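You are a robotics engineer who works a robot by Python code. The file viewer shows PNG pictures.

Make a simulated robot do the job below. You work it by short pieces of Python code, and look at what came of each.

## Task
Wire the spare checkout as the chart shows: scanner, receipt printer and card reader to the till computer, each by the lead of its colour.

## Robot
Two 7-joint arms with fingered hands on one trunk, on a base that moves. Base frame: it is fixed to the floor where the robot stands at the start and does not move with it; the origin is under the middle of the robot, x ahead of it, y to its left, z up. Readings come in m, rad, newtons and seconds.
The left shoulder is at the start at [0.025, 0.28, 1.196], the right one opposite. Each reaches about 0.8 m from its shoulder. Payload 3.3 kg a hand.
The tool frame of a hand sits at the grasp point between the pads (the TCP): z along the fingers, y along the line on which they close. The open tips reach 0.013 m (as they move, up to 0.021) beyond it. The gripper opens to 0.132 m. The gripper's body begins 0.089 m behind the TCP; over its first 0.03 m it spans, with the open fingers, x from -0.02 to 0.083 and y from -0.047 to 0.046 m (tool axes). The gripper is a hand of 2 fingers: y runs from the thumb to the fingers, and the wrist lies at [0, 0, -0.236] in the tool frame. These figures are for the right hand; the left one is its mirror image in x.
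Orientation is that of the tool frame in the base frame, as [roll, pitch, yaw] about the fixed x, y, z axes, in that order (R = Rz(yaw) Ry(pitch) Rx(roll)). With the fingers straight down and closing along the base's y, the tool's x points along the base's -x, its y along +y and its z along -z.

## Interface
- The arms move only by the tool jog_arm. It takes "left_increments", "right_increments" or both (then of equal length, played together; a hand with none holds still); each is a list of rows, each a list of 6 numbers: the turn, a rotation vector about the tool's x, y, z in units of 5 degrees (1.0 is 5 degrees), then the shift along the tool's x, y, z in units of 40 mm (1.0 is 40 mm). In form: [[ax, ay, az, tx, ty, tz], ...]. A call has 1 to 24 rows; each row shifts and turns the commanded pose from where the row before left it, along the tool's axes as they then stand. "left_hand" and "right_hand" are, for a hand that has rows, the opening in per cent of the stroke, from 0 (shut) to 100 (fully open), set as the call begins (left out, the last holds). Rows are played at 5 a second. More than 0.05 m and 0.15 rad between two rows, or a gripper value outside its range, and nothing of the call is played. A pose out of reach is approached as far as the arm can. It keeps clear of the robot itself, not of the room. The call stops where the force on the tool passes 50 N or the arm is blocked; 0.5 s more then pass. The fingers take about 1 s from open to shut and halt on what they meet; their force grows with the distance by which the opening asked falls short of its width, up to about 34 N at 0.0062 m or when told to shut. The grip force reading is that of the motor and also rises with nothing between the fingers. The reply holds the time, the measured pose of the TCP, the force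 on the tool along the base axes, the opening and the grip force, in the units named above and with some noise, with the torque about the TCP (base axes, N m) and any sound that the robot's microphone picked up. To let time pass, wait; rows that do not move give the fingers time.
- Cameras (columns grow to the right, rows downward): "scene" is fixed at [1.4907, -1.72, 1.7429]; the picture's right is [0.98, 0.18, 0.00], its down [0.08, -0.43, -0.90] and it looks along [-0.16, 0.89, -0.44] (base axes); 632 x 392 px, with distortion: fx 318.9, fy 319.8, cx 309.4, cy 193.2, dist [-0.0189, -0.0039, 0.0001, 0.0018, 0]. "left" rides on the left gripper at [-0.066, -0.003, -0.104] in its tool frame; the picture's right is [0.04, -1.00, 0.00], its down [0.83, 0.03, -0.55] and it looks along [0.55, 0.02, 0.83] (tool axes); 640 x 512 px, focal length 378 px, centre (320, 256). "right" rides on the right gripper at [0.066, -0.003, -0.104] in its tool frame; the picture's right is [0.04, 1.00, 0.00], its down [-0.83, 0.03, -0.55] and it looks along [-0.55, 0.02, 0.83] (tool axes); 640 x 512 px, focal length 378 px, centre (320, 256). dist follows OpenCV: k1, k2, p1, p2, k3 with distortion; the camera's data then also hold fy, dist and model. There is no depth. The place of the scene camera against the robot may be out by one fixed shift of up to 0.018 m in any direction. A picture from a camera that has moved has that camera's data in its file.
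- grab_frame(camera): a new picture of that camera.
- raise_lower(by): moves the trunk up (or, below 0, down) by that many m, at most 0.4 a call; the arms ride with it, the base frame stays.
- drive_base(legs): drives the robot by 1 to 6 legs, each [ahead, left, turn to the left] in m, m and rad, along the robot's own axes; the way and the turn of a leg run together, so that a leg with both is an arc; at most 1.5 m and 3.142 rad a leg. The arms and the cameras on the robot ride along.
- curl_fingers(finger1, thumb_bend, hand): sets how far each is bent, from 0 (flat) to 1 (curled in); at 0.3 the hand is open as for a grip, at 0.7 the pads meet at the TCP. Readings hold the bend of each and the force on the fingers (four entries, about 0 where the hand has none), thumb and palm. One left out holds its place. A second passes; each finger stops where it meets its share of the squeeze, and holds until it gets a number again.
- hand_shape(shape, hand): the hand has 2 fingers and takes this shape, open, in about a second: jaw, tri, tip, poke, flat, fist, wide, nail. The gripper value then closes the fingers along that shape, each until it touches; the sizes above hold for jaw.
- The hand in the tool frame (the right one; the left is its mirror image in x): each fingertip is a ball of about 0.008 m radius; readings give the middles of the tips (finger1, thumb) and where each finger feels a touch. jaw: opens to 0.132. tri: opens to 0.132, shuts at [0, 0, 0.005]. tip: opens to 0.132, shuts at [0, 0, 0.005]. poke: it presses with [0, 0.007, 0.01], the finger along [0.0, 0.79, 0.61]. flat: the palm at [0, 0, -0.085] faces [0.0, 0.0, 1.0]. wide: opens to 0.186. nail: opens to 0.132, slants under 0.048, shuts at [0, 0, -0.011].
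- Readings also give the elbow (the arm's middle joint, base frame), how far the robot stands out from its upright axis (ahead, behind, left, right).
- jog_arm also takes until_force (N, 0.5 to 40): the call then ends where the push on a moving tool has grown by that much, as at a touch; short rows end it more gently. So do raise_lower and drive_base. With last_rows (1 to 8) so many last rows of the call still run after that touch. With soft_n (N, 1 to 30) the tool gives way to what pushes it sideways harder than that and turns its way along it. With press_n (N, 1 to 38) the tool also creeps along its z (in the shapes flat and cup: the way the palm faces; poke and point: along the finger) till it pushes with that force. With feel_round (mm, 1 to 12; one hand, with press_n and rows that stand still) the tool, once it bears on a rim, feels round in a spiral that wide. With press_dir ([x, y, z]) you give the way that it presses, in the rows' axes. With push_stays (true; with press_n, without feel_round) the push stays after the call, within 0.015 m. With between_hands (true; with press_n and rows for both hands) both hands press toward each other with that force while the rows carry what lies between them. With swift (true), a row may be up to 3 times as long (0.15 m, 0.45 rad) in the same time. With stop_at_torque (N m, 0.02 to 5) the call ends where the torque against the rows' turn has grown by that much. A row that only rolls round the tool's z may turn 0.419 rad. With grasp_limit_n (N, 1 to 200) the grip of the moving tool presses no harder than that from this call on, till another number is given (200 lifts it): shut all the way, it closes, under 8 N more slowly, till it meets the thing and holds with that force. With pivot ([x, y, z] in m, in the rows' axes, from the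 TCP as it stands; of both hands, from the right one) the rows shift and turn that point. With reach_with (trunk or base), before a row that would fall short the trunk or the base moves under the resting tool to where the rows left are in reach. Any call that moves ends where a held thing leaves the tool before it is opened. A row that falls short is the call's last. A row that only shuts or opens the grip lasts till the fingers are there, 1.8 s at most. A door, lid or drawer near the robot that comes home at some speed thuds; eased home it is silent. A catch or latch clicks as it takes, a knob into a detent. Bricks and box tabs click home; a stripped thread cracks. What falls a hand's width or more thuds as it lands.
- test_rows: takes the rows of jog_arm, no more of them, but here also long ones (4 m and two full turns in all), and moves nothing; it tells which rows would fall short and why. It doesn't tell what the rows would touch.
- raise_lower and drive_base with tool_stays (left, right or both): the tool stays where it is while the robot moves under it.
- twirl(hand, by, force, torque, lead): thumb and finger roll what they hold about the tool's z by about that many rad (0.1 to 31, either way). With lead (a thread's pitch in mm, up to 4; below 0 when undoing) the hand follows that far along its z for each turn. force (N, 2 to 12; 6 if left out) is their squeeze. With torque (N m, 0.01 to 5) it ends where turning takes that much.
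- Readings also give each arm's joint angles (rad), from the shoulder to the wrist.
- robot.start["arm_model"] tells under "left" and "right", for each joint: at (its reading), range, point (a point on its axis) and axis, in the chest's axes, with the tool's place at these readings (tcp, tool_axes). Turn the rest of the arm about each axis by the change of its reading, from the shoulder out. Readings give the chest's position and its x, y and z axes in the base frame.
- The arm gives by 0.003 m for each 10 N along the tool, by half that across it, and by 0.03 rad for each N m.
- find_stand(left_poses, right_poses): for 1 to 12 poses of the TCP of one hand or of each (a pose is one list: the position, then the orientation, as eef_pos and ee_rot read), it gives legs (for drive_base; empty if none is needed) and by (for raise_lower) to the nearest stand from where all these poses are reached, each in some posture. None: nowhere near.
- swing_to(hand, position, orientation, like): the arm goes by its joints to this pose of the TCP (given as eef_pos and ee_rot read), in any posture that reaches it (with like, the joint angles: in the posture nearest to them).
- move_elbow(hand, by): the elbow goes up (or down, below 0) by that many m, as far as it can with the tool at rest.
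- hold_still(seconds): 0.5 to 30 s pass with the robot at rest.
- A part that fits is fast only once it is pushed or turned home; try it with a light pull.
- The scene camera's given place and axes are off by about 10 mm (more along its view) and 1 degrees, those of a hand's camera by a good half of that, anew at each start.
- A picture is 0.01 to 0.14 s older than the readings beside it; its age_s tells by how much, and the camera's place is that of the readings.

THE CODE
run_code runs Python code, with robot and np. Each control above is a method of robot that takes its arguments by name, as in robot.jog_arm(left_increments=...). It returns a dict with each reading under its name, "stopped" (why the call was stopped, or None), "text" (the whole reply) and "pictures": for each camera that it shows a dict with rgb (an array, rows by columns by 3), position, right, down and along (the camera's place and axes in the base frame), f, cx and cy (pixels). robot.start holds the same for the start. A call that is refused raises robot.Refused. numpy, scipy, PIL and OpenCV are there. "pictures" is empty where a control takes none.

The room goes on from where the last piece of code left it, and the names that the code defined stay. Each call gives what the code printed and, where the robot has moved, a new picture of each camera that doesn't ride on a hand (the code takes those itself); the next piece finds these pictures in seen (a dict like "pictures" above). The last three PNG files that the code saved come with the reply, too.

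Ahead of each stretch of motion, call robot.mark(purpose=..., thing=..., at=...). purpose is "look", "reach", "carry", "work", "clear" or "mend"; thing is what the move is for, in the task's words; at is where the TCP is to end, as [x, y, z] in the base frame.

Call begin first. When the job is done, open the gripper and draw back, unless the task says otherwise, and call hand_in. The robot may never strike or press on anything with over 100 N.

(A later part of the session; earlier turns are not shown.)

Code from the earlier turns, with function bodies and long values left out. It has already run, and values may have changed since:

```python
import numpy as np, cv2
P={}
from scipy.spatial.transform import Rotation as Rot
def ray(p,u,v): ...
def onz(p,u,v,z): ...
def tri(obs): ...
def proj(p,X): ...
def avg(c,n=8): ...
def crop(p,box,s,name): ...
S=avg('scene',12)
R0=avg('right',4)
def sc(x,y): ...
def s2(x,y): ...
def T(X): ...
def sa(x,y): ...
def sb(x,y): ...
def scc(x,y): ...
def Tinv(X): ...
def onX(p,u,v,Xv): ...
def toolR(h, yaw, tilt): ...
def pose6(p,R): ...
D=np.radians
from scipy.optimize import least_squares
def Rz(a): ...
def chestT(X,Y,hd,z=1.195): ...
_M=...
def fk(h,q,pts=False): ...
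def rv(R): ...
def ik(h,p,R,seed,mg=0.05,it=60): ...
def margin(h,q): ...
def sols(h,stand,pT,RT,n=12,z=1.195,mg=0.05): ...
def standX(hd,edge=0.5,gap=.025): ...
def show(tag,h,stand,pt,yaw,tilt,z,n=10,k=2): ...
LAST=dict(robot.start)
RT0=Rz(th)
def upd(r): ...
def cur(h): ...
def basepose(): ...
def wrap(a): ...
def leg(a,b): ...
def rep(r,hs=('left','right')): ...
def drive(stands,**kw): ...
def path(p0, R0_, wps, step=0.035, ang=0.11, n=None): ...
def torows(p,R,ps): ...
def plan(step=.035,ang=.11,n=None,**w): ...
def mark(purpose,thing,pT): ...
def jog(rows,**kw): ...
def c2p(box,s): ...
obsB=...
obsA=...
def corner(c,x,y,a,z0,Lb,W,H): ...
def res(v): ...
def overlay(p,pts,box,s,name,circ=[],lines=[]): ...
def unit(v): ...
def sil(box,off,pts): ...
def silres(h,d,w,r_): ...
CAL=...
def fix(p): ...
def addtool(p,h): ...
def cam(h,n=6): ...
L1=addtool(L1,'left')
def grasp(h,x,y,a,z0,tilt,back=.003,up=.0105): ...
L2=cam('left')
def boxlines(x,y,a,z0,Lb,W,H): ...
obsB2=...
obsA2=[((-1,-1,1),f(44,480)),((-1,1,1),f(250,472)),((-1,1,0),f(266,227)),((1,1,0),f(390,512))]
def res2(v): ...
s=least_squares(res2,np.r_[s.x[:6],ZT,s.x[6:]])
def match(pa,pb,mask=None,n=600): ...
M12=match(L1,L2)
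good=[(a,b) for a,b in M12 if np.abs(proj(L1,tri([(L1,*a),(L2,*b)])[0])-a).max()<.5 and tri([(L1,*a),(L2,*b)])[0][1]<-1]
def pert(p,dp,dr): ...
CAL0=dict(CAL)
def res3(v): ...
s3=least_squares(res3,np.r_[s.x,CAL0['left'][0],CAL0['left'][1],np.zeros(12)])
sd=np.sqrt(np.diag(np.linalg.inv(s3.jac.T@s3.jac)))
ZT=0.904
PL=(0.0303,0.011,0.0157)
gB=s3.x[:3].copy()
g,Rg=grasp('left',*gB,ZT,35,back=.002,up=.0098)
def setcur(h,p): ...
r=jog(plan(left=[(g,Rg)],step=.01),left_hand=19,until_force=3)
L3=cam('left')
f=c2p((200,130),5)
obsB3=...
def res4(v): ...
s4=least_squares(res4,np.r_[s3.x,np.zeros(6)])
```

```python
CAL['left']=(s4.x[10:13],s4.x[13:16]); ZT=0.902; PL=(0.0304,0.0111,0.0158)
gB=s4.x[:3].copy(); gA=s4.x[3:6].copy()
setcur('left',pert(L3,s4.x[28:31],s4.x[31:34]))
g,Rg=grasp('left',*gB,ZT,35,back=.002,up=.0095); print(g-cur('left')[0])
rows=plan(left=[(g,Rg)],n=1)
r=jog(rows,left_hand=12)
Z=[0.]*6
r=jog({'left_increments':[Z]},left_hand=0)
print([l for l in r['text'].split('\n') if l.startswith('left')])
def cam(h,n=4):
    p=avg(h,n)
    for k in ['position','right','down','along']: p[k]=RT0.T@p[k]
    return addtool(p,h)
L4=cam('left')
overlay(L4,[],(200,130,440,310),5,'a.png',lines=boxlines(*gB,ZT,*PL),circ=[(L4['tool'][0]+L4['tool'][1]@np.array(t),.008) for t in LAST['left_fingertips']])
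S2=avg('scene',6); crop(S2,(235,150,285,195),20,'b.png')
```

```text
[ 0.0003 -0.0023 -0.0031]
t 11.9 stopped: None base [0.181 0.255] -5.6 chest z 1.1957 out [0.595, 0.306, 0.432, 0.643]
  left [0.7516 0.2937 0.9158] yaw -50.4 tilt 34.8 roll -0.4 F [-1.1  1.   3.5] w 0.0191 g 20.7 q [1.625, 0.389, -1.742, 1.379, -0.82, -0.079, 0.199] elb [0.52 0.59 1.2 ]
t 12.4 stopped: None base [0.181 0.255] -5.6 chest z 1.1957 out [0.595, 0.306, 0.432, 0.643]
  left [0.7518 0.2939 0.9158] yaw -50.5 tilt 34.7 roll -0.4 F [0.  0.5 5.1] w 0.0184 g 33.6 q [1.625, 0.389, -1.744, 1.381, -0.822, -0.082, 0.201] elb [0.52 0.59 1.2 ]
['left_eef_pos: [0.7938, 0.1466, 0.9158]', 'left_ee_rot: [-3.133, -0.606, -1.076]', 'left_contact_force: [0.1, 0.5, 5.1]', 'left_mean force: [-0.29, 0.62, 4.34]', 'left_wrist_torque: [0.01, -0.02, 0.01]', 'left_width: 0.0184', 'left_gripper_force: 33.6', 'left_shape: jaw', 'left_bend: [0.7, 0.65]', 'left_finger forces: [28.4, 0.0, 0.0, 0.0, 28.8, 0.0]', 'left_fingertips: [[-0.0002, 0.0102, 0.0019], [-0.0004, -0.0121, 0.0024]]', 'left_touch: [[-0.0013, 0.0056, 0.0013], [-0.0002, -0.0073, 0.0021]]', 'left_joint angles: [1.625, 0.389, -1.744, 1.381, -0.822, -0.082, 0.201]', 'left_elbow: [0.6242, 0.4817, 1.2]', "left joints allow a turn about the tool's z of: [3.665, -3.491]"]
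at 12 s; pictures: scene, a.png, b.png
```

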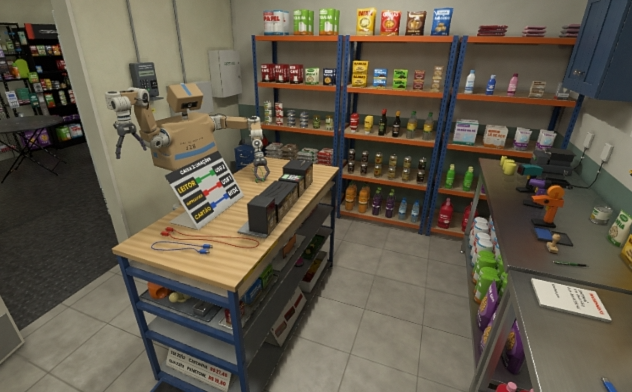

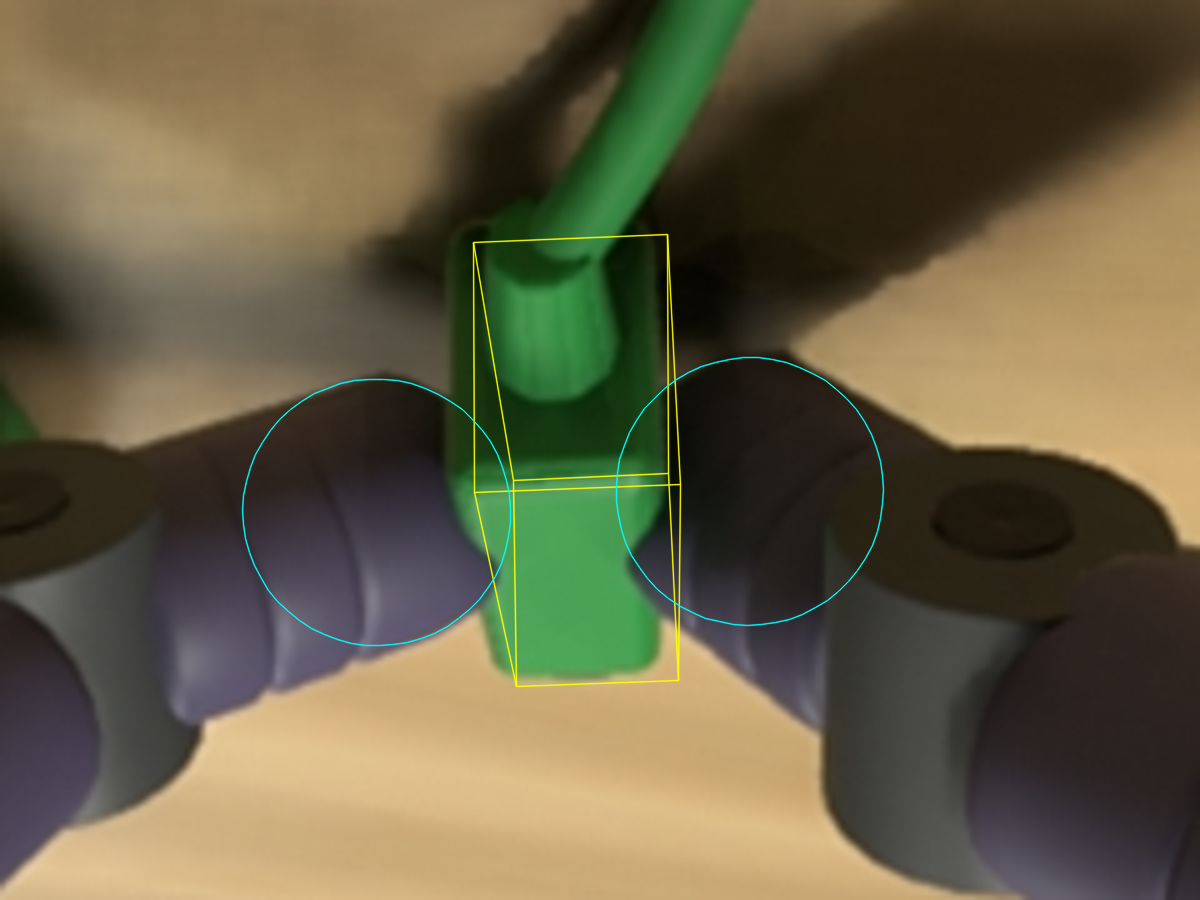

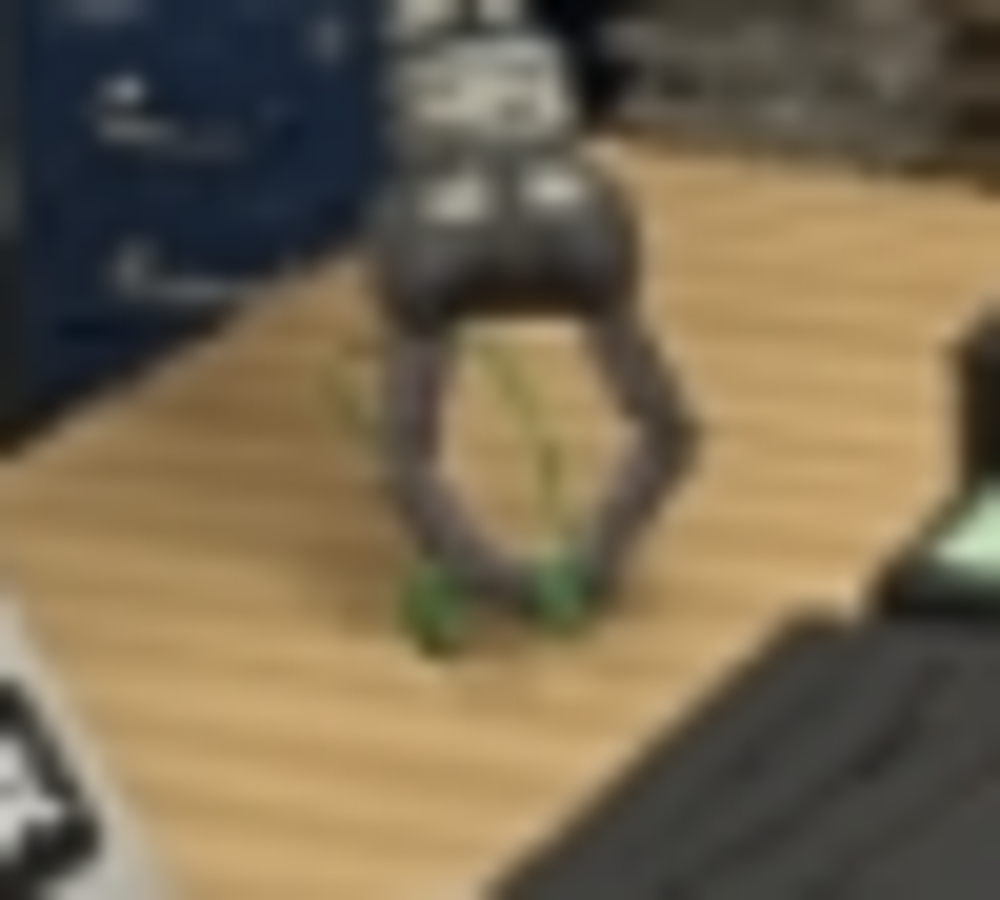

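```python
def toT(p):
    q=dict(p)
    for k in ['position','right','down','along']: q[k]=RT0.T@p[k]
    return q
ST=toT(S); R0T=addtool(toT(R0),'right'); L0T=addtool(toT(P['left']),'left'); L1=fix(L1)
pairs=[(sc(535,631),(268,402),.008),(sc(520,657),(247,403),.008),(sc(348,546),(325,306),.008),(sc(325,568),(297,306),.008),(sc(65,648),(182,182),0),(sc(678,838),(176,459),0),(sc(350,513),(376,275),.002),(sc(493,546),(345,358),.002)]
K3=[(onz(R0T,*b,ZT+dz),a[1:]) for a,b,dz in pairs]
K3+=[(np.r_[gA[:2],ZT+.008],s2(268,355)[1:]),(np.r_[gB[:2],ZT+.008],s2(331,350)[1:])]
for X,u in K3: print(X,(proj(ST,X)-u).round(1))
def scam(v,p=None):
    q=dict(p or ST); q['position']=ST['position']+v[:3]; Rr=Rot.from_rotvec(v[3:]).as_matrix()
    for k in ['right','down','along']: q[k]=Rr@ST[k]
    return q
ss=least_squares(lambda v:np.r_[np.concatenate([proj(scam(v),X)-u for X,u in K3])/.7,v[:3]/.012,v[3:]/.015],np.zeros(6)); print(ss.x,ss.fun.round(1))
SC=scam(ss.x)
for n,q,z in [('tc1',sc(65,648),ZT),('tc2',sc(678,838),ZT),('tc3',sc(1193,238),ZT),('tc4',sc(808,185),ZT),('loop',s2(255,212),ZT),
 ('shelf foot',sb(100,395),0),('shelf foot2',sb(470,468),0),('tableleg',sb(65,615),0),('counter foot',sb(658,552),0),('counter top',sb(735,128),.9),('counter top2',sb(865,610),.9),('counter top3',sb(1015,1175),.9)]+[('dev',s2(*q),ZT+.008) for q in [(195,855),(380,890),(470,780),(690,520),(750,440),(828,370)]]:
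    print(n,onz(SC,*q[1:],z))
for Y in [.56,.64,.72]:
    for hd in [-10,0]:
        show('gA','right',(.5-standX(D(hd)),Y,D(hd)),(.725,.267,.915),-51,35,1.285)
```

```text
[ 0.895  -0.4699  0.91  ] [-4.7 -2.3]
[ 0.9069 -0.5067  0.91  ] [-4.9 -2.4]
[ 0.6474 -0.4243  0.91  ] [-2.3 -1. ]
[ 0.6571 -0.4647  0.91  ] [-2.2 -0.8]
[ 0.5016 -0.6403  0.902 ] [-4.8 -2.7]
[ 1.1481 -0.6294  0.902 ] [-6.3 -5.8]
[ 0.5792 -0.3665  0.904 ] [-4.4 -1.5]
[ 0.7557 -0.3629  0.904 ] [-5.1 -1.8]
[0.725  0.2652 0.91  ] [-3.9 -1.5]
[0.7552 0.2905 0.91  ] [-4.3 -1.8]
[-0.0303  0.0115  0.0062  0.0011 -0.0063  0.0061] [-0.2  0.6 -0.4  0.5  2.6  1.3  2.6  1.7 -1.7 -1.2 -1.3 -2.5 -0.7  0.1
 -1.2  0.4  0.4 -0.3 -0.2 -0.6 -2.5  1.   0.5  0.1 -0.4  0.4]
tc1 [ 0.5119 -0.6426  0.902 ]
tc2 [ 1.1568 -0.6361  0.902 ]
tc3 [1.1474 0.7128 0.902 ]
tc4 [0.5125 0.6988 0.902 ]
loop [0.572  0.5034 0.902 ]
shelf foot [0.9376 1.517  0.    ]
shelf foot2 [1.7959 1.5225 0.    ]
tableleg [1.122  0.6982 0.    ]
counter foot [2.1785 1.3428 0.    ]
counter top [2.127  1.3495 0.9   ]
counter top2 [ 2.1416 -0.0915  0.9   ]
counter top3 [ 2.1494 -0.6665  0.9   ]
dev [ 1.0017 -0.281   0.91  ]
dev [ 1.0997 -0.2739  0.91  ]
dev [ 1.0933 -0.1672  0.91  ]
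dev [1.0786 0.1456 0.91  ]
dev [1.0686 0.2617 0.91  ]
dev [1.0743 0.3805 0.91  ]
gA right [0.17 0.56] -10 1.285 6 [ 1.05 -0.04 -0.88  0.7  -0.59 -1.35  0.36] e[0.41 0.27 1.16] m0.36 [ 1.12 -0.06 -0.96  0.6  -0.75 -1.26  0.54] e[0.41 0.27 1.18] m0.34
gA right [0.19 0.56] 0 1.285 6 [ 0.68  0.24 -0.62  1.38 -0.34 -1.72  0.1 ] e[0.42 0.23 1.08] m0.29 [ 0.76  0.16 -0.46  1.21 -1.12 -1.72  0.71] e[0.44 0.24 1.09] m0.28
gA right [0.17 0.64] -10 1.285 6 [ 1.05  0.13 -0.85  0.76 -0.7  -1.26  0.36] e[0.4  0.3  1.16] m0.53 [ 1.1   0.13 -0.92  0.7  -0.8  -1.2   0.49] e[0.4  0.3  1.17] m0.53
gA right [0.19 0.64] 0 1.285 7 [ 0.63  0.34 -0.38  1.39 -0.73 -1.63  0.25] e[0.41 0.27 1.08] m0.37 [ 0.63  0.35 -0.73  1.39  0.72 -1.63 -0.86] e[0.4  0.28 1.07] m0.37
gA right [0.17 0.72] -10 1.285 8 [ 1.01  0.26 -0.73  0.77 -0.55 -1.2   0.08] e[0.38 0.34 1.15] m0.66 [ 1.17  0.25 -1.03  0.62 -0.82 -0.98  0.47] e[0.4  0.34 1.19] m0.58
gA right [0.19 0.72] 0 1.285 8 [ 0.55  0.37 -0.42  1.37  0.66 -1.5  -1.07] e[0.39 0.35 1.06] m0.50 [ 0.68  0.51 -0.33  1.29 -1.01 -1.44  0.43] e[0.4  0.31 1.1 ] m0.45
at 12 s; pictures: none, as the robot has not moved
```

```python
mark('carry','green lead',(0.62,0.62,1.04))
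r=upd(robot.raise_lower(by=0.09)); rep(r)
r=jog(plan(left=[((0.63,0.245,1.04),toolR('left',D(-40),D(35)))]))
r=drive([(0.18,0.64,D(-5.6))])
L5=cam('left'); crop(L5,(0,0,640,512),2,'a.png')
S2=avg('scene',6); crop(S2,(170,80,330,220),7,'b.png')
def chestnow(): return T(np.array(LAST['chest position'])),RT0.T@Rot.from_matrix(np.array(LAST['chest axes']).T).as_matrix()
RgA=toolR('right',D(-51),D(35)); preA=np.array([.722,.269,.915])-RgA[:,2]*.14
c,Rc=chestnow(); q0=np.array(LAST['right_joint angles'])
for seed in [[.9,.3,-.8,1.1,-.7,-1.3,.3],[1.7,.3,-2.1,1.3,-1.2,-.3,1.9]]:
    q1,e=ik('right',Rc.T@(preA-c),Rc.T@RgA,seed); print(q1,e)
    for t in np.linspace(0,1,9):
        p,R,PP,AA=fk('right',q0+(q1-q0)*t,True); print('  ',(c+Rc@p).round(2),(c+Rc@PP[5]).round(2),(c+Rc@PP[3]).round(2))
print(robot.test_rows(**plan(right=[(preA,RgA)]))['text'])
```

```text
t 14.1 stopped: None base [0.181 0.256] -5.6 chest z 1.2825 out [0.597, 0.306, 0.432, 0.644]
  left [0.7527 0.2936 1.0023] yaw -50.5 tilt 35.0 roll -0.4 F [-0.  -0.5  0.1] w 0.0176 g 34.1 q [1.414, 0.382, -1.372, 1.299, -1.035, -0.23, -0.009] elb [0.51 0.59 1.24]
  right [ 0.3736 -0.3231  1.3232] yaw -5.7 tilt 0.2 roll 0.2 F [ 0.6 -0.3 -0.5] w 0.1316 g 0.1 q [2.969, 0.182, 2.026, 1.41, 0.819, 1.452, 1.267] elb [ 0.23 -0.11  1.56]
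t 15.5 stopped: None base [0.181 0.256] -5.6 chest z 1.2858 out [0.47, 0.306, 0.38, 0.643]
  left [0.6307 0.2452 1.0408] yaw -39.8 tilt 34.9 roll -0.0 F [ 0.5  0.7 -0.7] w 0.0177 g 33.9 q [1.545, 0.265, -1.456, 1.871, -1.325, -0.508, 0.911] elb [0.52 0.55 1.28]
t 18.0 stopped: None base [0.18  0.632] -5.2 chest z 1.2861 out [0.47, 0.302, 0.377, 0.645]
  left [0.628  0.6161 1.0404] yaw -39.7 tilt 34.8 roll -0.1 F [-0.5 -1.9 -0.5] w 0.0177 g 34.2 q [1.545, 0.262, -1.454, 1.866, -1.326, -0.504, 0.909] elb [0.52 0.93 1.28]
  right [0.3716 0.0501 1.3228] yaw -5.4 tilt 0.3 roll 0.3 F [ 0.3 -0.5 -0.4] w 0.1316 g 0.0 q [2.96, 0.178, 2.019, 1.421, 0.824, 1.436, 1.264] elb [0.23 0.27 1.56]
[ 0.7296  0.181  -0.5504  1.6665 -0.2104 -1.9571 -0.196 ] 0.018982676518298883
   [0.37 0.05 1.33] [0.37 0.05 1.56] [0.23 0.27 1.56]
   [ 0.34 -0.07  1.29] [0.35 0.01 1.51] [0.3  0.26 1.54]
   [ 0.26 -0.17  1.35] [ 0.33 -0.01  1.51] [0.36 0.25 1.5 ]
   [ 0.24 -0.21  1.51] [0.33 0.01 1.53] [0.4  0.25 1.44]
   [ 0.35 -0.14  1.67] [0.37 0.06 1.56] [0.44 0.25 1.38]
   [ 0.57 -0.    1.7 ] [0.45 0.14 1.55] [0.45 0.26 1.31]
   [0.76 0.16 1.53] [0.54 0.23 1.48] [0.45 0.27 1.23]
   [0.8  0.27 1.26] [0.59 0.33 1.36] [0.43 0.28 1.15]
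   [0.68 0.32 1.02] [0.58 0.42 1.21] [0.38 0.29 1.09]
[ 1.8831  0.1008 -2.1173  1.4319 -1.4136 -0.1595  2.0983] 1.558858998797272e-05
   [0.37 0.05 1.33] [0.37 0.05 1.56] [0.23 0.27 1.56]
   [ 0.21 -0.06  1.35] [0.26 0.   1.57] [0.26 0.26 1.55]
   [ 0.01 -0.05  1.47] [0.16 0.05 1.63] [0.28 0.27 1.55]
   [-0.1   0.13  1.67] [0.13 0.17 1.71] [0.31 0.28 1.54]
   [-0.01  0.43  1.8 ] [0.2  0.33 1.74] [0.34 0.29 1.52]
   [0.25 0.69 1.74] [0.33 0.47 1.69] [0.38 0.31 1.49]
   [0.53 0.76 1.49] [0.47 0.54 1.56] [0.41 0.32 1.46]
   [0.68 0.6  1.19] [0.57 0.52 1.38] [0.44 0.32 1.41]
   [0.67 0.33 1.03] [0.59 0.44 1.22] [0.46 0.32 1.36]
right hand would fall short: row 8, 10, 11, 12, 13, 14, 15 (row 8: the arm would meet the robot's body; short by 0.023 m and 0.052 rad; another posture of the arm reaches the last pose; with reach_with the robot looks for a place from which the rows are in reach)
right fingertips at the last pose, as now bent (base frame): [[0.788, 0.233, 1.028], [0.658, 0.163, 1.028]]
at 18 s; pictures: scene, a.png, b.png
```

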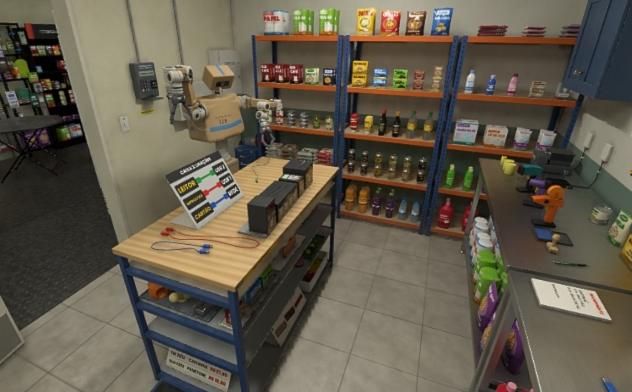

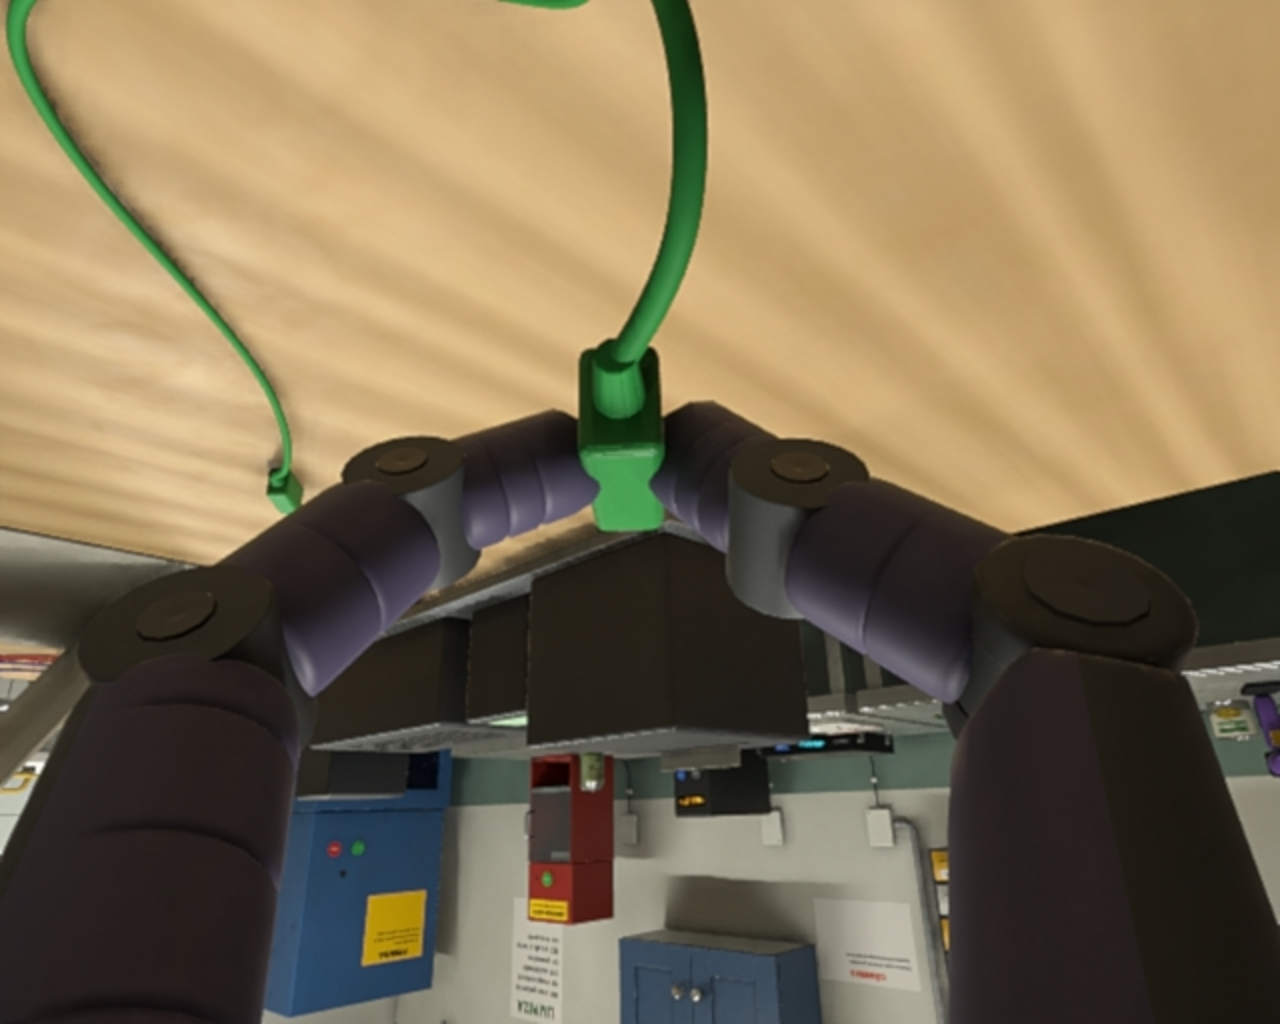

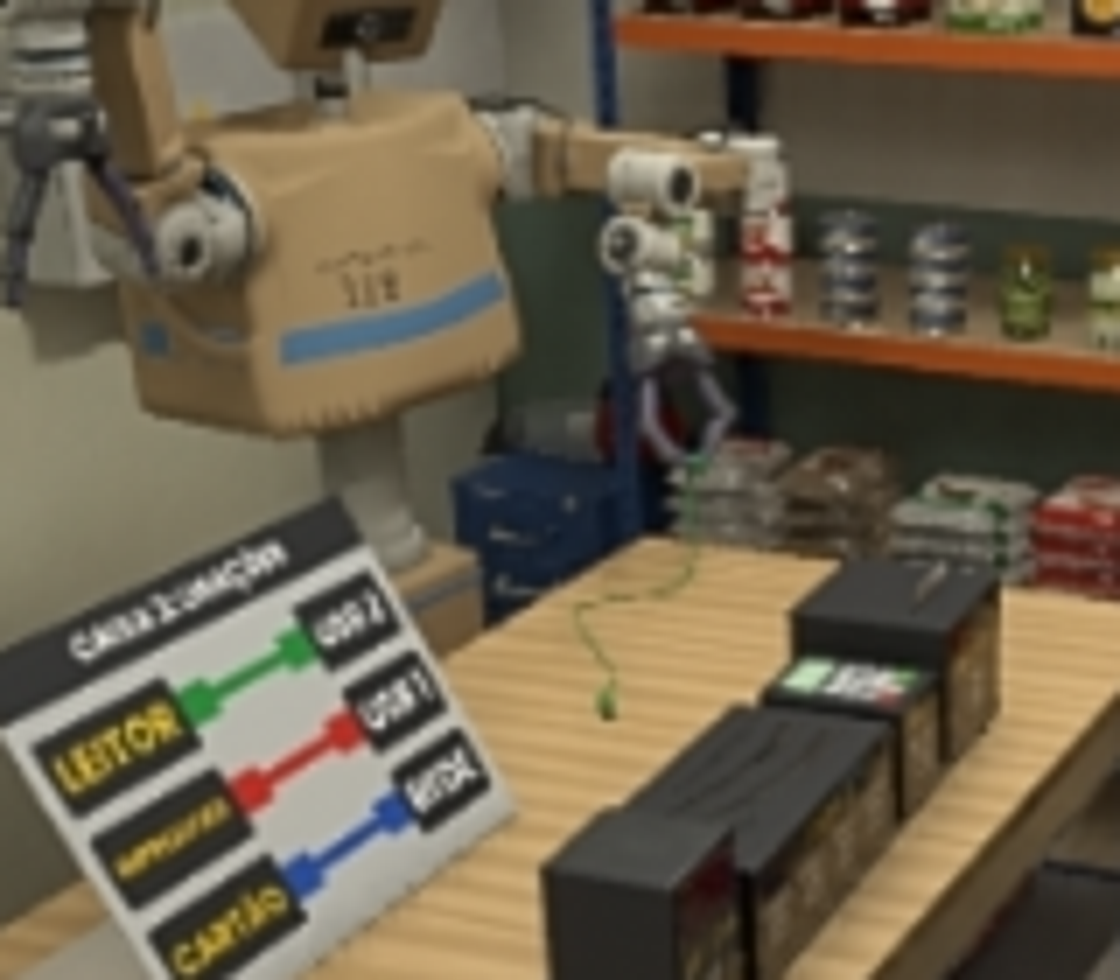

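```python
def solsnow(h,p,R,n=30,mg=.05):
    c,Rc=chestnow(); rg=_M[h][5]; out=[]; rs=np.random.RandomState(1)
    for i in range(n):
        s=rs.uniform(rg[:,0],rg[:,1]); s[0]=rs.uniform(.3,2.4); s[1]=rs.uniform(-.2,1); s[3]=rs.uniform(.6,1.8)
        q,e=ik(h,Rc.T@(np.array(p)-c),Rc.T@R,s,mg)
        if e<1e-3 and all(np.abs(q-o[0]).max()>.15 for o in out): out.append((q,c+Rc@fk(h,q,True)[2][3]))
    return sorted(out,key=lambda s:s[0][2])
gR,RgA=grasp('right',*gA,ZT,35,back=.002,up=.0085); print(gR)
for p in [gR,gR-RgA[:,2]*.08,gR+[-.01,.012,.07]]:
    print(p)
    for q,e in solsnow('right',p,RgA): print('  ',q.round(2),e.round(2),round(margin('right',q),2))
print(onz(L5,142,245,ZT+.008))
```

```text
[0.722  0.2689 0.9146]
[0.722  0.2689 0.9146]
   [ 1.62  0.06 -2.41  0.99 -1.02 -0.13  1.85] [0.47 0.32 1.28] 0.16
   [ 1.42  0.2  -1.8   0.87 -1.23 -0.56  1.48] [0.46 0.29 1.24] 0.24
   [ 1.27  0.24 -1.37  0.85 -1.26 -0.89  1.24] [0.45 0.28 1.2 ] 0.21
   [ 1.08  0.26 -0.92  0.91 -1.16 -1.25  0.9 ] [0.43 0.27 1.16] 0.3
   [ 0.77  0.23 -0.64  1.2  -0.13 -1.54 -0.2 ] [0.38 0.28 1.09] 0.47
   [ 0.8   0.24 -0.62  1.17 -0.42 -1.53  0.05] [0.39 0.28 1.1 ] 0.48
   [ 0.84 -0.3   0.01  0.85  1.26 -0.83 -1.9 ] [0.41 0.41 1.12] 0.1
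[0.6931 0.3046 0.9801]
   [ 1.85  0.04 -2.41  1.33 -1.13 -0.08  2.08] [0.46 0.33 1.35] 0.16
   [ 1.68  0.17 -2.    1.23 -1.4  -0.36  1.89] [0.46 0.3  1.3 ] 0.07
   [ 0.79  0.25 -0.77  1.48  0.26 -1.84 -0.47] [0.39 0.28 1.1 ] 0.17
   [ 0.76  0.22 -0.66  1.49 -0.   -1.84 -0.31] [0.38 0.28 1.09] 0.17
   [ 0.74  0.16 -0.48  1.47 -0.44 -1.85 -0.03] [0.38 0.29 1.09] 0.16
   [ 0.82 -0.01 -0.14  1.25 -1.35 -1.96  0.6 ] [0.41 0.33 1.11] 0.05
[0.712  0.2809 0.9846]
   [ 1.84  0.07 -2.42  1.23 -1.09 -0.06  1.97] [0.46 0.32 1.34] 0.14
   [ 1.68  0.19 -2.02  1.13 -1.34 -0.33  1.76] [0.46 0.29 1.3 ] 0.13
   [ 1.61  0.22 -1.85  1.09 -1.41 -0.46  1.69] [0.46 0.28 1.29] 0.05
   [ 0.98  0.14 -1.04  1.09  1.4  -1.81 -1.44] [0.42 0.31 1.13] 0.06
   [ 0.8   0.22 -0.6   1.4  -0.03 -1.77 -0.35] [0.39 0.28 1.1 ] 0.23
   [ 0.79  0.19 -0.48  1.38 -0.37 -1.78 -0.12] [0.39 0.29 1.1 ] 0.23
   [ 0.93  0.08 -0.23  1.1  -1.4  -1.81  0.69] [0.42 0.31 1.13] 0.07
[0.7165 0.2754 0.91  ]
at 18 s; pictures: none, as the robot has not moved
```

```python
def swing(h,p,R,like=None):
    p6=pose6(RT0@np.array(p),RT0@R); kw={'like':[float(v) for v in like]} if like is not None else {}
    r=upd(robot.swing_to(hand=h,position=p6[:3],orientation=p6[3:],**kw)); rep(r); return r
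mark('reach','green lead',gR)
preA=gR+np.array([-.005,.006,.085])
try:
    r=swing('right',preA,RgA,[.82,.22,-.62,1.38,-.15,-1.77,-.25])
    R1=cam('right'); overlay(R1,[],(0,0,640,512),2,'a.png',lines=boxlines(*gA,ZT,*PL))
except robot.Refused as e: print('refused',e)
```

```text
t 24.8 stopped: None base [0.18  0.632] -5.2 chest z 1.2863 out [0.636, 0.302, 0.38, 0.391]
  left [0.6263 0.6189 1.0404] yaw -39.7 tilt 34.8 roll -0.0 F [-0.  -0.4 -0.4] w 0.0177 g 33.7 q [1.546, 0.262, -1.454, 1.873, -1.33, -0.506, 0.918] elb [0.52 0.93 1.28]
  right [0.7169 0.2749 0.9997] yaw -51.0 tilt 35.0 roll -0.1 F [-0.7  0.5  0. ] w 0.1317 g 0.1 q [0.808, 0.194, -0.45, 1.408, -0.347, -1.812, -0.176] elb [0.39 0.28 1.1 ]
at 25 s; pictures: scene, a.png
```

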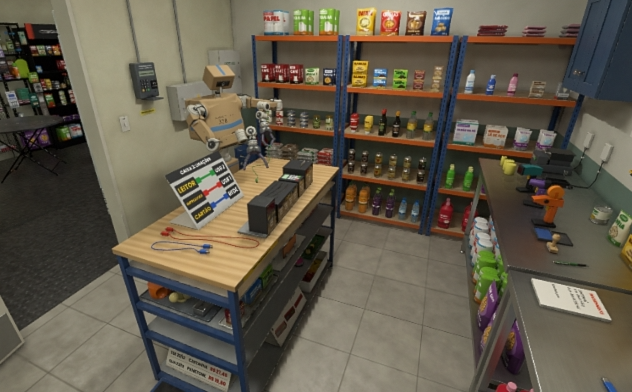

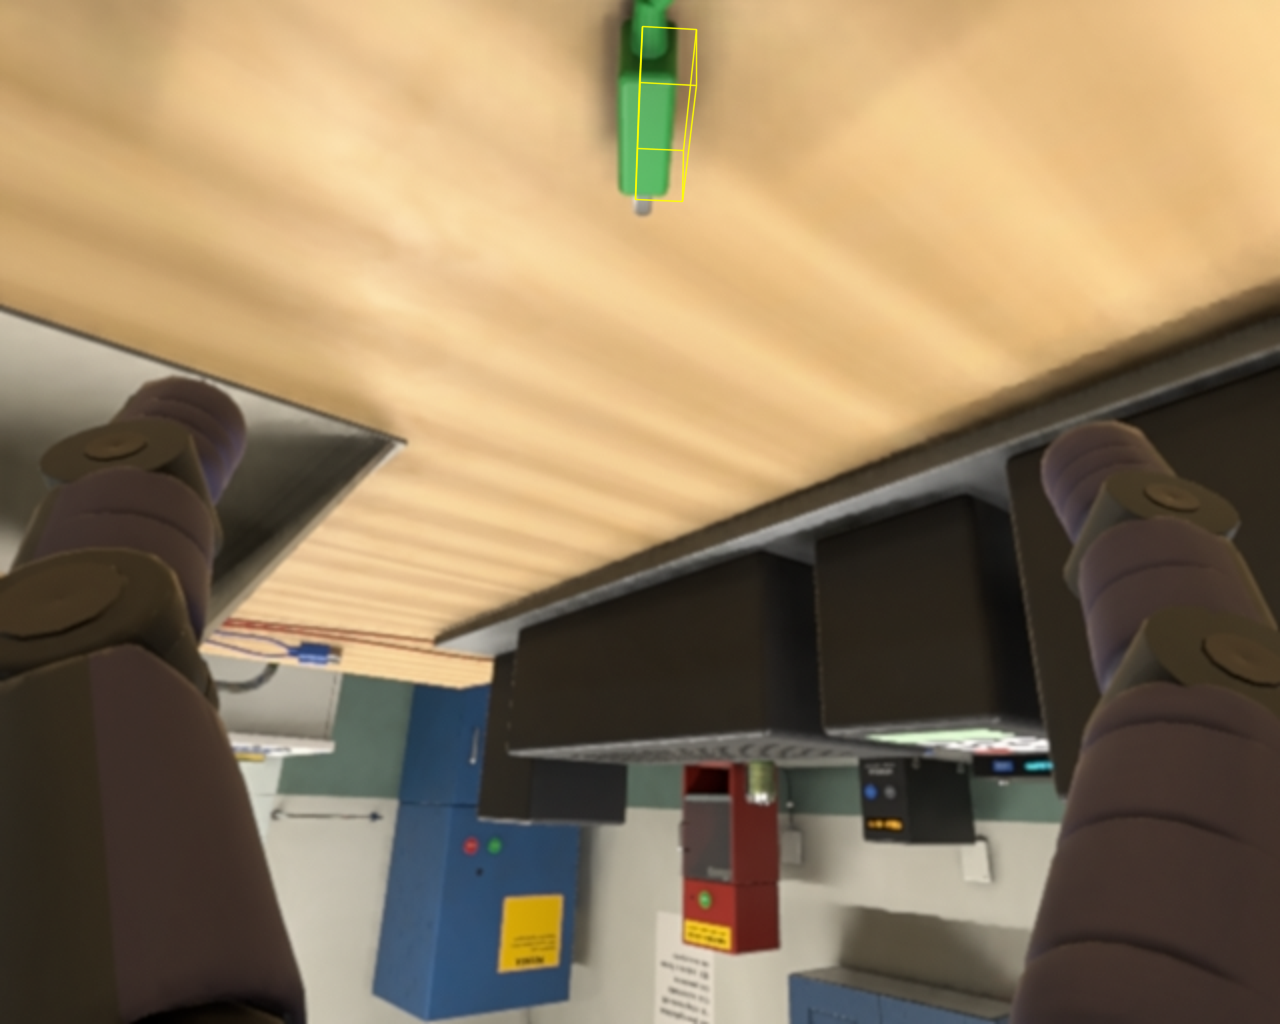

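```python
from scipy.ndimage import map_coordinates, gaussian_filter1d
from scipy.spatial import ConvexHull
def boxpts(c,R,dims=None):
    Lb,W,H=dims or PL; return np.array([c+R@np.array([i*Lb/2,j*W/2,k*H/2]) for i in(-1,1) for j in(-1,1) for k in(-1,1)])
def edgefit(p,model,v0,sig,its=(8,4,3,2.5),ok=None):
    img=p['rgb'].astype(float); v=np.array(v0,float)
    for Wd in its:
        U=np.array([proj(p,X) for X in model(v)]); hv=ConvexHull(U).vertices; obs=[]; cen=U.mean(0)
        for a,b in zip(hv,np.roll(hv,-1)):
            d=U[b]-U[a]; Ln=np.linalg.norm(d)
            if Ln<8: continue
            n=np.array([d[1],-d[0]])/Ln; n*=np.sign(n@(U[a]-cen))
            for t in np.linspace(.15,.85,max(3,int(Ln/2.5))):
                u=U[a]+t*d
                if ok is not None and not ok(u): continue
                ss_=np.arange(-Wd-2,Wd+2.01,.25); q=u+ss_[:,None]*n
                pr=np.array([map_coordinates(img[...,k],[q[:,1],q[:,0]],order=1,mode='nearest') for k in range(3)])
                gr=gaussian_filter1d(pr,3,axis=1,order=1)
                gd=np.sqrt(((gr-gr.mean(0))**2).sum(0)*4+gr.mean(0)**2)[8:-8]; i=gd.argmax()
                if 0<i<len(gd)-1 and gd[i]>1.0: obs.append((a,b,u+ss_[8+i]*n))
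        def rs(w):
            V=np.array([proj(p,X) for X in model(w)]); o=[]
            for a,b,u in obs:
                d=unit(V[b]-V[a]); o.append(d[0]*(u-V[a])[1]-d[1]*(u-V[a])[0])
            return np.r_[o,(w-v0)/sig]
        sl=least_squares(rs,v,loss='soft_l1' if Wd>3.5 else 'cauchy',f_scale=.6,x_scale=sig); v=sl.x
    return v,np.median(np.abs(sl.fun[:len(obs)])),len(obs)
def lying(v): return boxpts(np.array([v[0],v[1],ZT+PL[2]/2]),Rz(v[2]))
def blines(B): return [(B[i],B[j]) for i in range(8) for j in range(i) if bin(i^j).count('1')==1]
def showbox(p,Bs,name,pad=35,size=1000,pts=[]):
    U=np.array([proj(p,X) for B in Bs for X in B]); lo=U.min(0)-pad; hi=U.max(0)+pad; b=tuple(int(x) for x in np.r_[lo,hi])
    overlay(p,pts,b,size/max(b[2]-b[0],b[3]-b[1]),name,lines=[l for B in Bs for l in blines(B)]); return b
SG=np.array([.02,.02,.3])
v,e,n=edgefit(R1,lying,gA+[-.003,-.0015,0],SG,its=(6,4,3,2.5)); print(v,np.degrees(v[2]),e,n)
showbox(R1,[lying(v)],'a.png',size=700)
gR,RgA=grasp('right',*v,ZT,35,back=.002,up=.0075); pre=gR-RgA[:,2]*.03
r=jog(plan(right=[(pre,RgA)],step=.012),right_hand=20)
R2=cam('right'); v2,e,n=edgefit(R2,lying,v,SG); print(v2,np.degrees(v2[2]),e,n)
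showbox(R2,[lying(v2)],'b.png',pad=80)
```

```text
[ 0.7213  0.2637 -0.8804] -50.44578000762535 0.23533727798594795 81
t 26.5 stopped: None base [0.18  0.632] -5.2 chest z 1.2863 out [0.595, 0.302, 0.38, 0.405]
  right [0.7071 0.2807 0.9383] yaw -50.5 tilt 35.0 roll -0.2 F [ 0.5  0.2 -0.2] w 0.0389 g 0.8 q [0.733, 0.237, -0.567, 1.367, -0.316, -1.679, -0.082] elb [0.38 0.28 1.09]
[ 0.7219  0.2627 -0.883 ] -50.592964307134636 0.01640102973984242 75
at 27 s; pictures: scene, a.png, b.png
```

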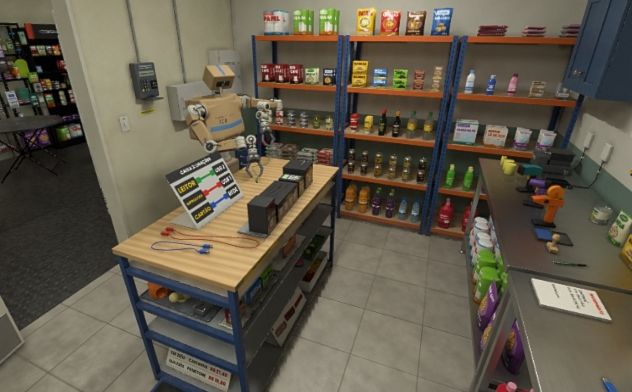

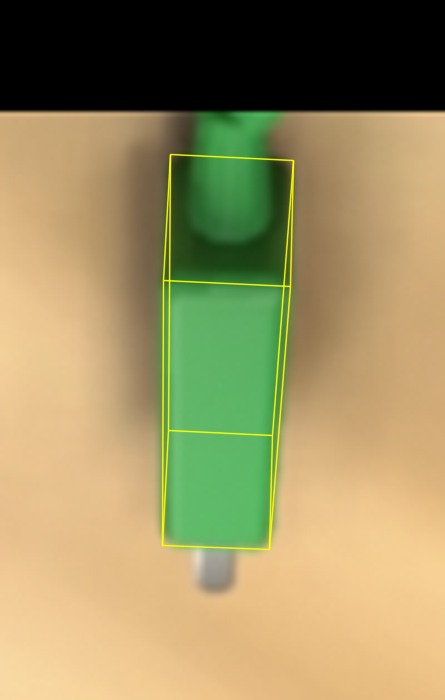

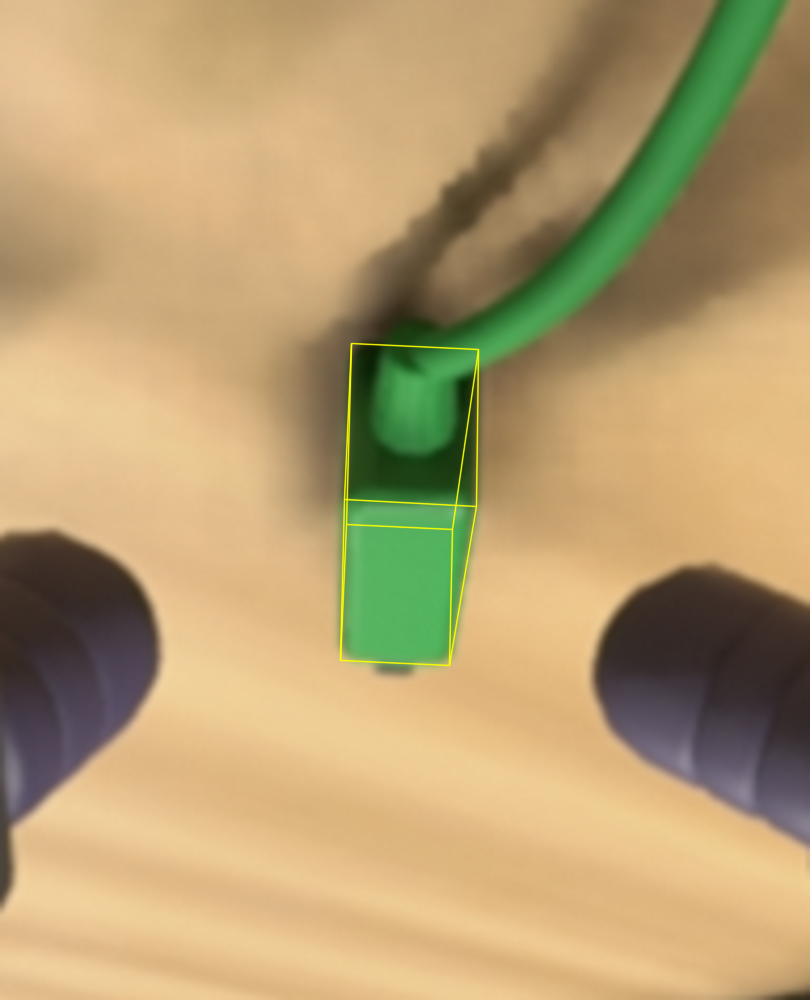

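```python
gR,RgA=grasp('right',*v2,ZT,35,back=.002,up=.0085)
r=jog(plan(right=[(gR,RgA)],step=.01)); print(gR)
r=jog({'right_increments':[Z]},right_hand=0)
def lines(r,h,keys=('mean force','finger','touch','torque')): print([l for l in r['text'].split('\n') if l.startswith(h) and any(k in l for k in keys)])
lines(r,'right')
R3=cam('right'); showbox(R3,[lying(v2)],'b.png',pad=80)
```

```text
t 28.0 stopped: None base [0.18  0.632] -5.2 chest z 1.2863 out [0.607, 0.302, 0.38, 0.411]
  right [0.7199 0.2663 0.9143] yaw -50.4 tilt 35.1 roll 0.2 F [-0.5 -0.4  1. ] w 0.0271 g 0.1 q [0.754, 0.257, -0.611, 1.246, -0.297, -1.553, -0.068] elb [0.38 0.27 1.09]
[0.7188 0.2665 0.9146]
t 29.4 stopped: None base [0.18  0.632] -5.2 chest z 1.2863 out [0.601, 0.302, 0.38, 0.411]
  right [0.7201 0.2663 0.9138] yaw -50.3 tilt 35.1 roll 0.2 F [-0.7 -1.7  2.1] w 0.0086 g 28.5 q [0.754, 0.255, -0.613, 1.243, -0.297, -1.552, -0.068] elb [0.38 0.27 1.09]
['right_mean force: [-0.8, -0.44, 3.03]', 'right_wrist_torque: [-0.06, 0.04, 0.01]', 'right_finger forces: [23.1, 0.0, 0.0, 0.0, 25.2, 0.0]', 'right_fingertips: [[-0.0008, 0.0115, 0.0037], [0.0001, -0.0107, 0.0041]]', 'right_touch: [[0.0, 0.0068, 0.0035], [-0.0004, -0.0061, 0.0059]]']
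at 29 s; pictures: scene, b.png
```

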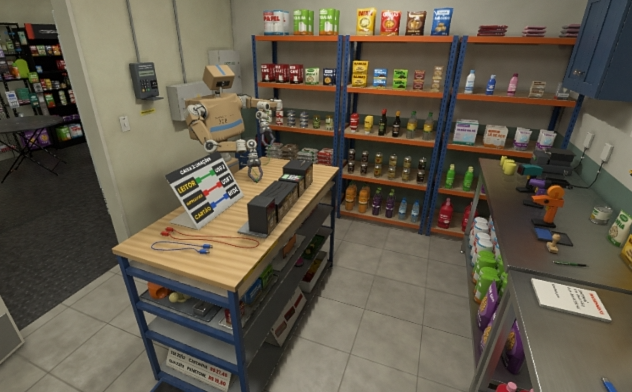

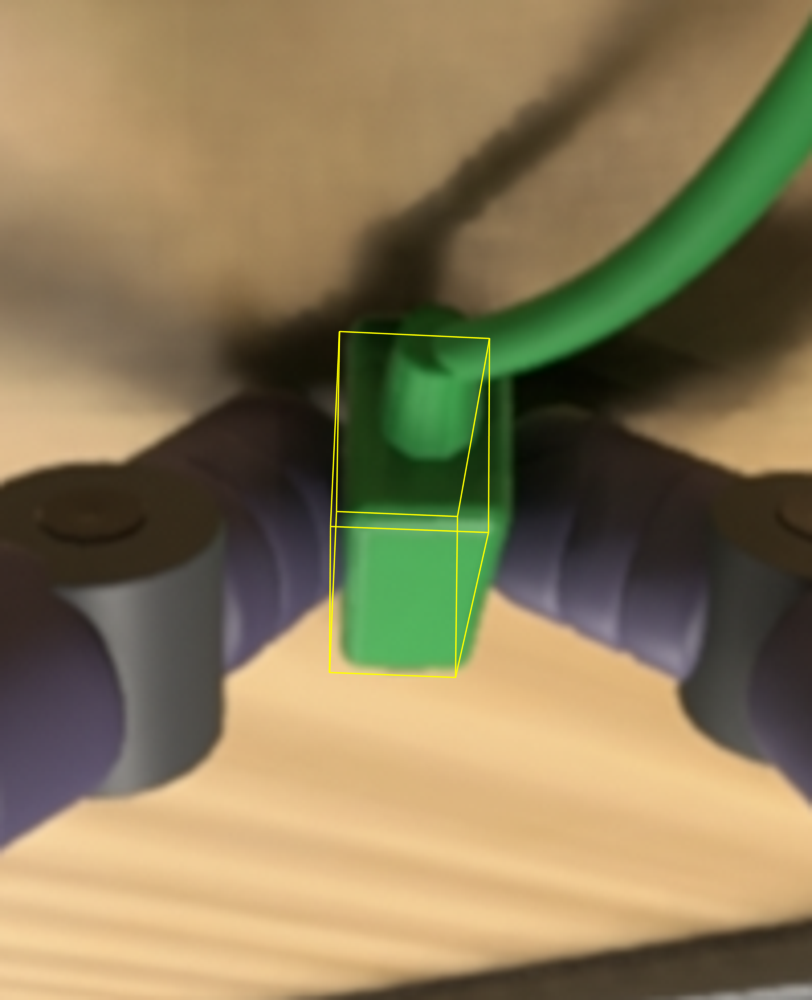

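```python
mark('carry','green lead',(1.2,0.0,1.1))
r=upd(robot.raise_lower(by=0.115)); rep(r)
rows=plan(left=[((0.58,0.80,1.15),toolR('left',D(40),D(5)))],right=[((0.68,0.44,1.10),toolR('right',D(-5),D(42)))])
t=robot.test_rows(**rows)['text']; print(t)
if 'every row is in reach' in t:
    r=jog(rows)
    L6=cam('left'); R4=cam('right'); crop(L6,(0,0,640,512),2,'a.png'); crop(R4,(0,0,640,512),1.5,'b.png')
```

```text
t 31.4 stopped: None base [0.18  0.632] -5.2 chest z 1.3998 out [0.602, 0.302, 0.379, 0.411]
  left [0.6296 0.6185 1.1556] yaw -39.7 tilt 34.8 roll -0.0 F [ 0.7  0.3 -0.6] w 0.0173 g 33.8 q [1.419, 0.241, -1.288, 1.841, -1.464, -0.574, 0.86] elb [0.51 0.92 1.36]
  right [0.72   0.2659 1.0278] yaw -50.6 tilt 35.0 roll 0.2 F [ 0.9 -0.8 -0.4] w 0.0085 g 15.9 q [0.747, 0.253, -0.616, 1.234, -0.26, -1.546, -0.101] elb [0.38 0.28 1.21]
every row is in reach
left fingertips at the last pose, as now bent (base frame): [[0.723, 0.668, 1.148], [0.713, 0.686, 1.148]]
right fingertips at the last pose, as now bent (base frame): [[0.756, 0.314, 1.098], [0.75, 0.293, 1.099]]
t 35.4 stopped: None base [0.18  0.632] -5.2 chest z 1.4017 out [0.532, 0.302, 0.429, 0.358]
  left [0.5794 0.8007 1.1502] yaw 40.3 tilt 5.0 roll -0.3 F [ 0.1  0.1 -0.6] w 0.0172 g 33.9 q [2.049, 0.377, -2.03, 1.913, -1.229, 0.26, 2.279] elb [0.49 0.97 1.52]
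  right [0.678  0.4401 1.1011] yaw -5.2 tilt 42.0 roll 0.1 F [-0.9  0.8 -0.1] w 0.0086 g 15.4 q [0.503, 0.108, -0.461, 1.841, -0.667, -1.583, -0.433] elb [0.33 0.31 1.16]
at 35 s; pictures: scene, a.png, b.png
```

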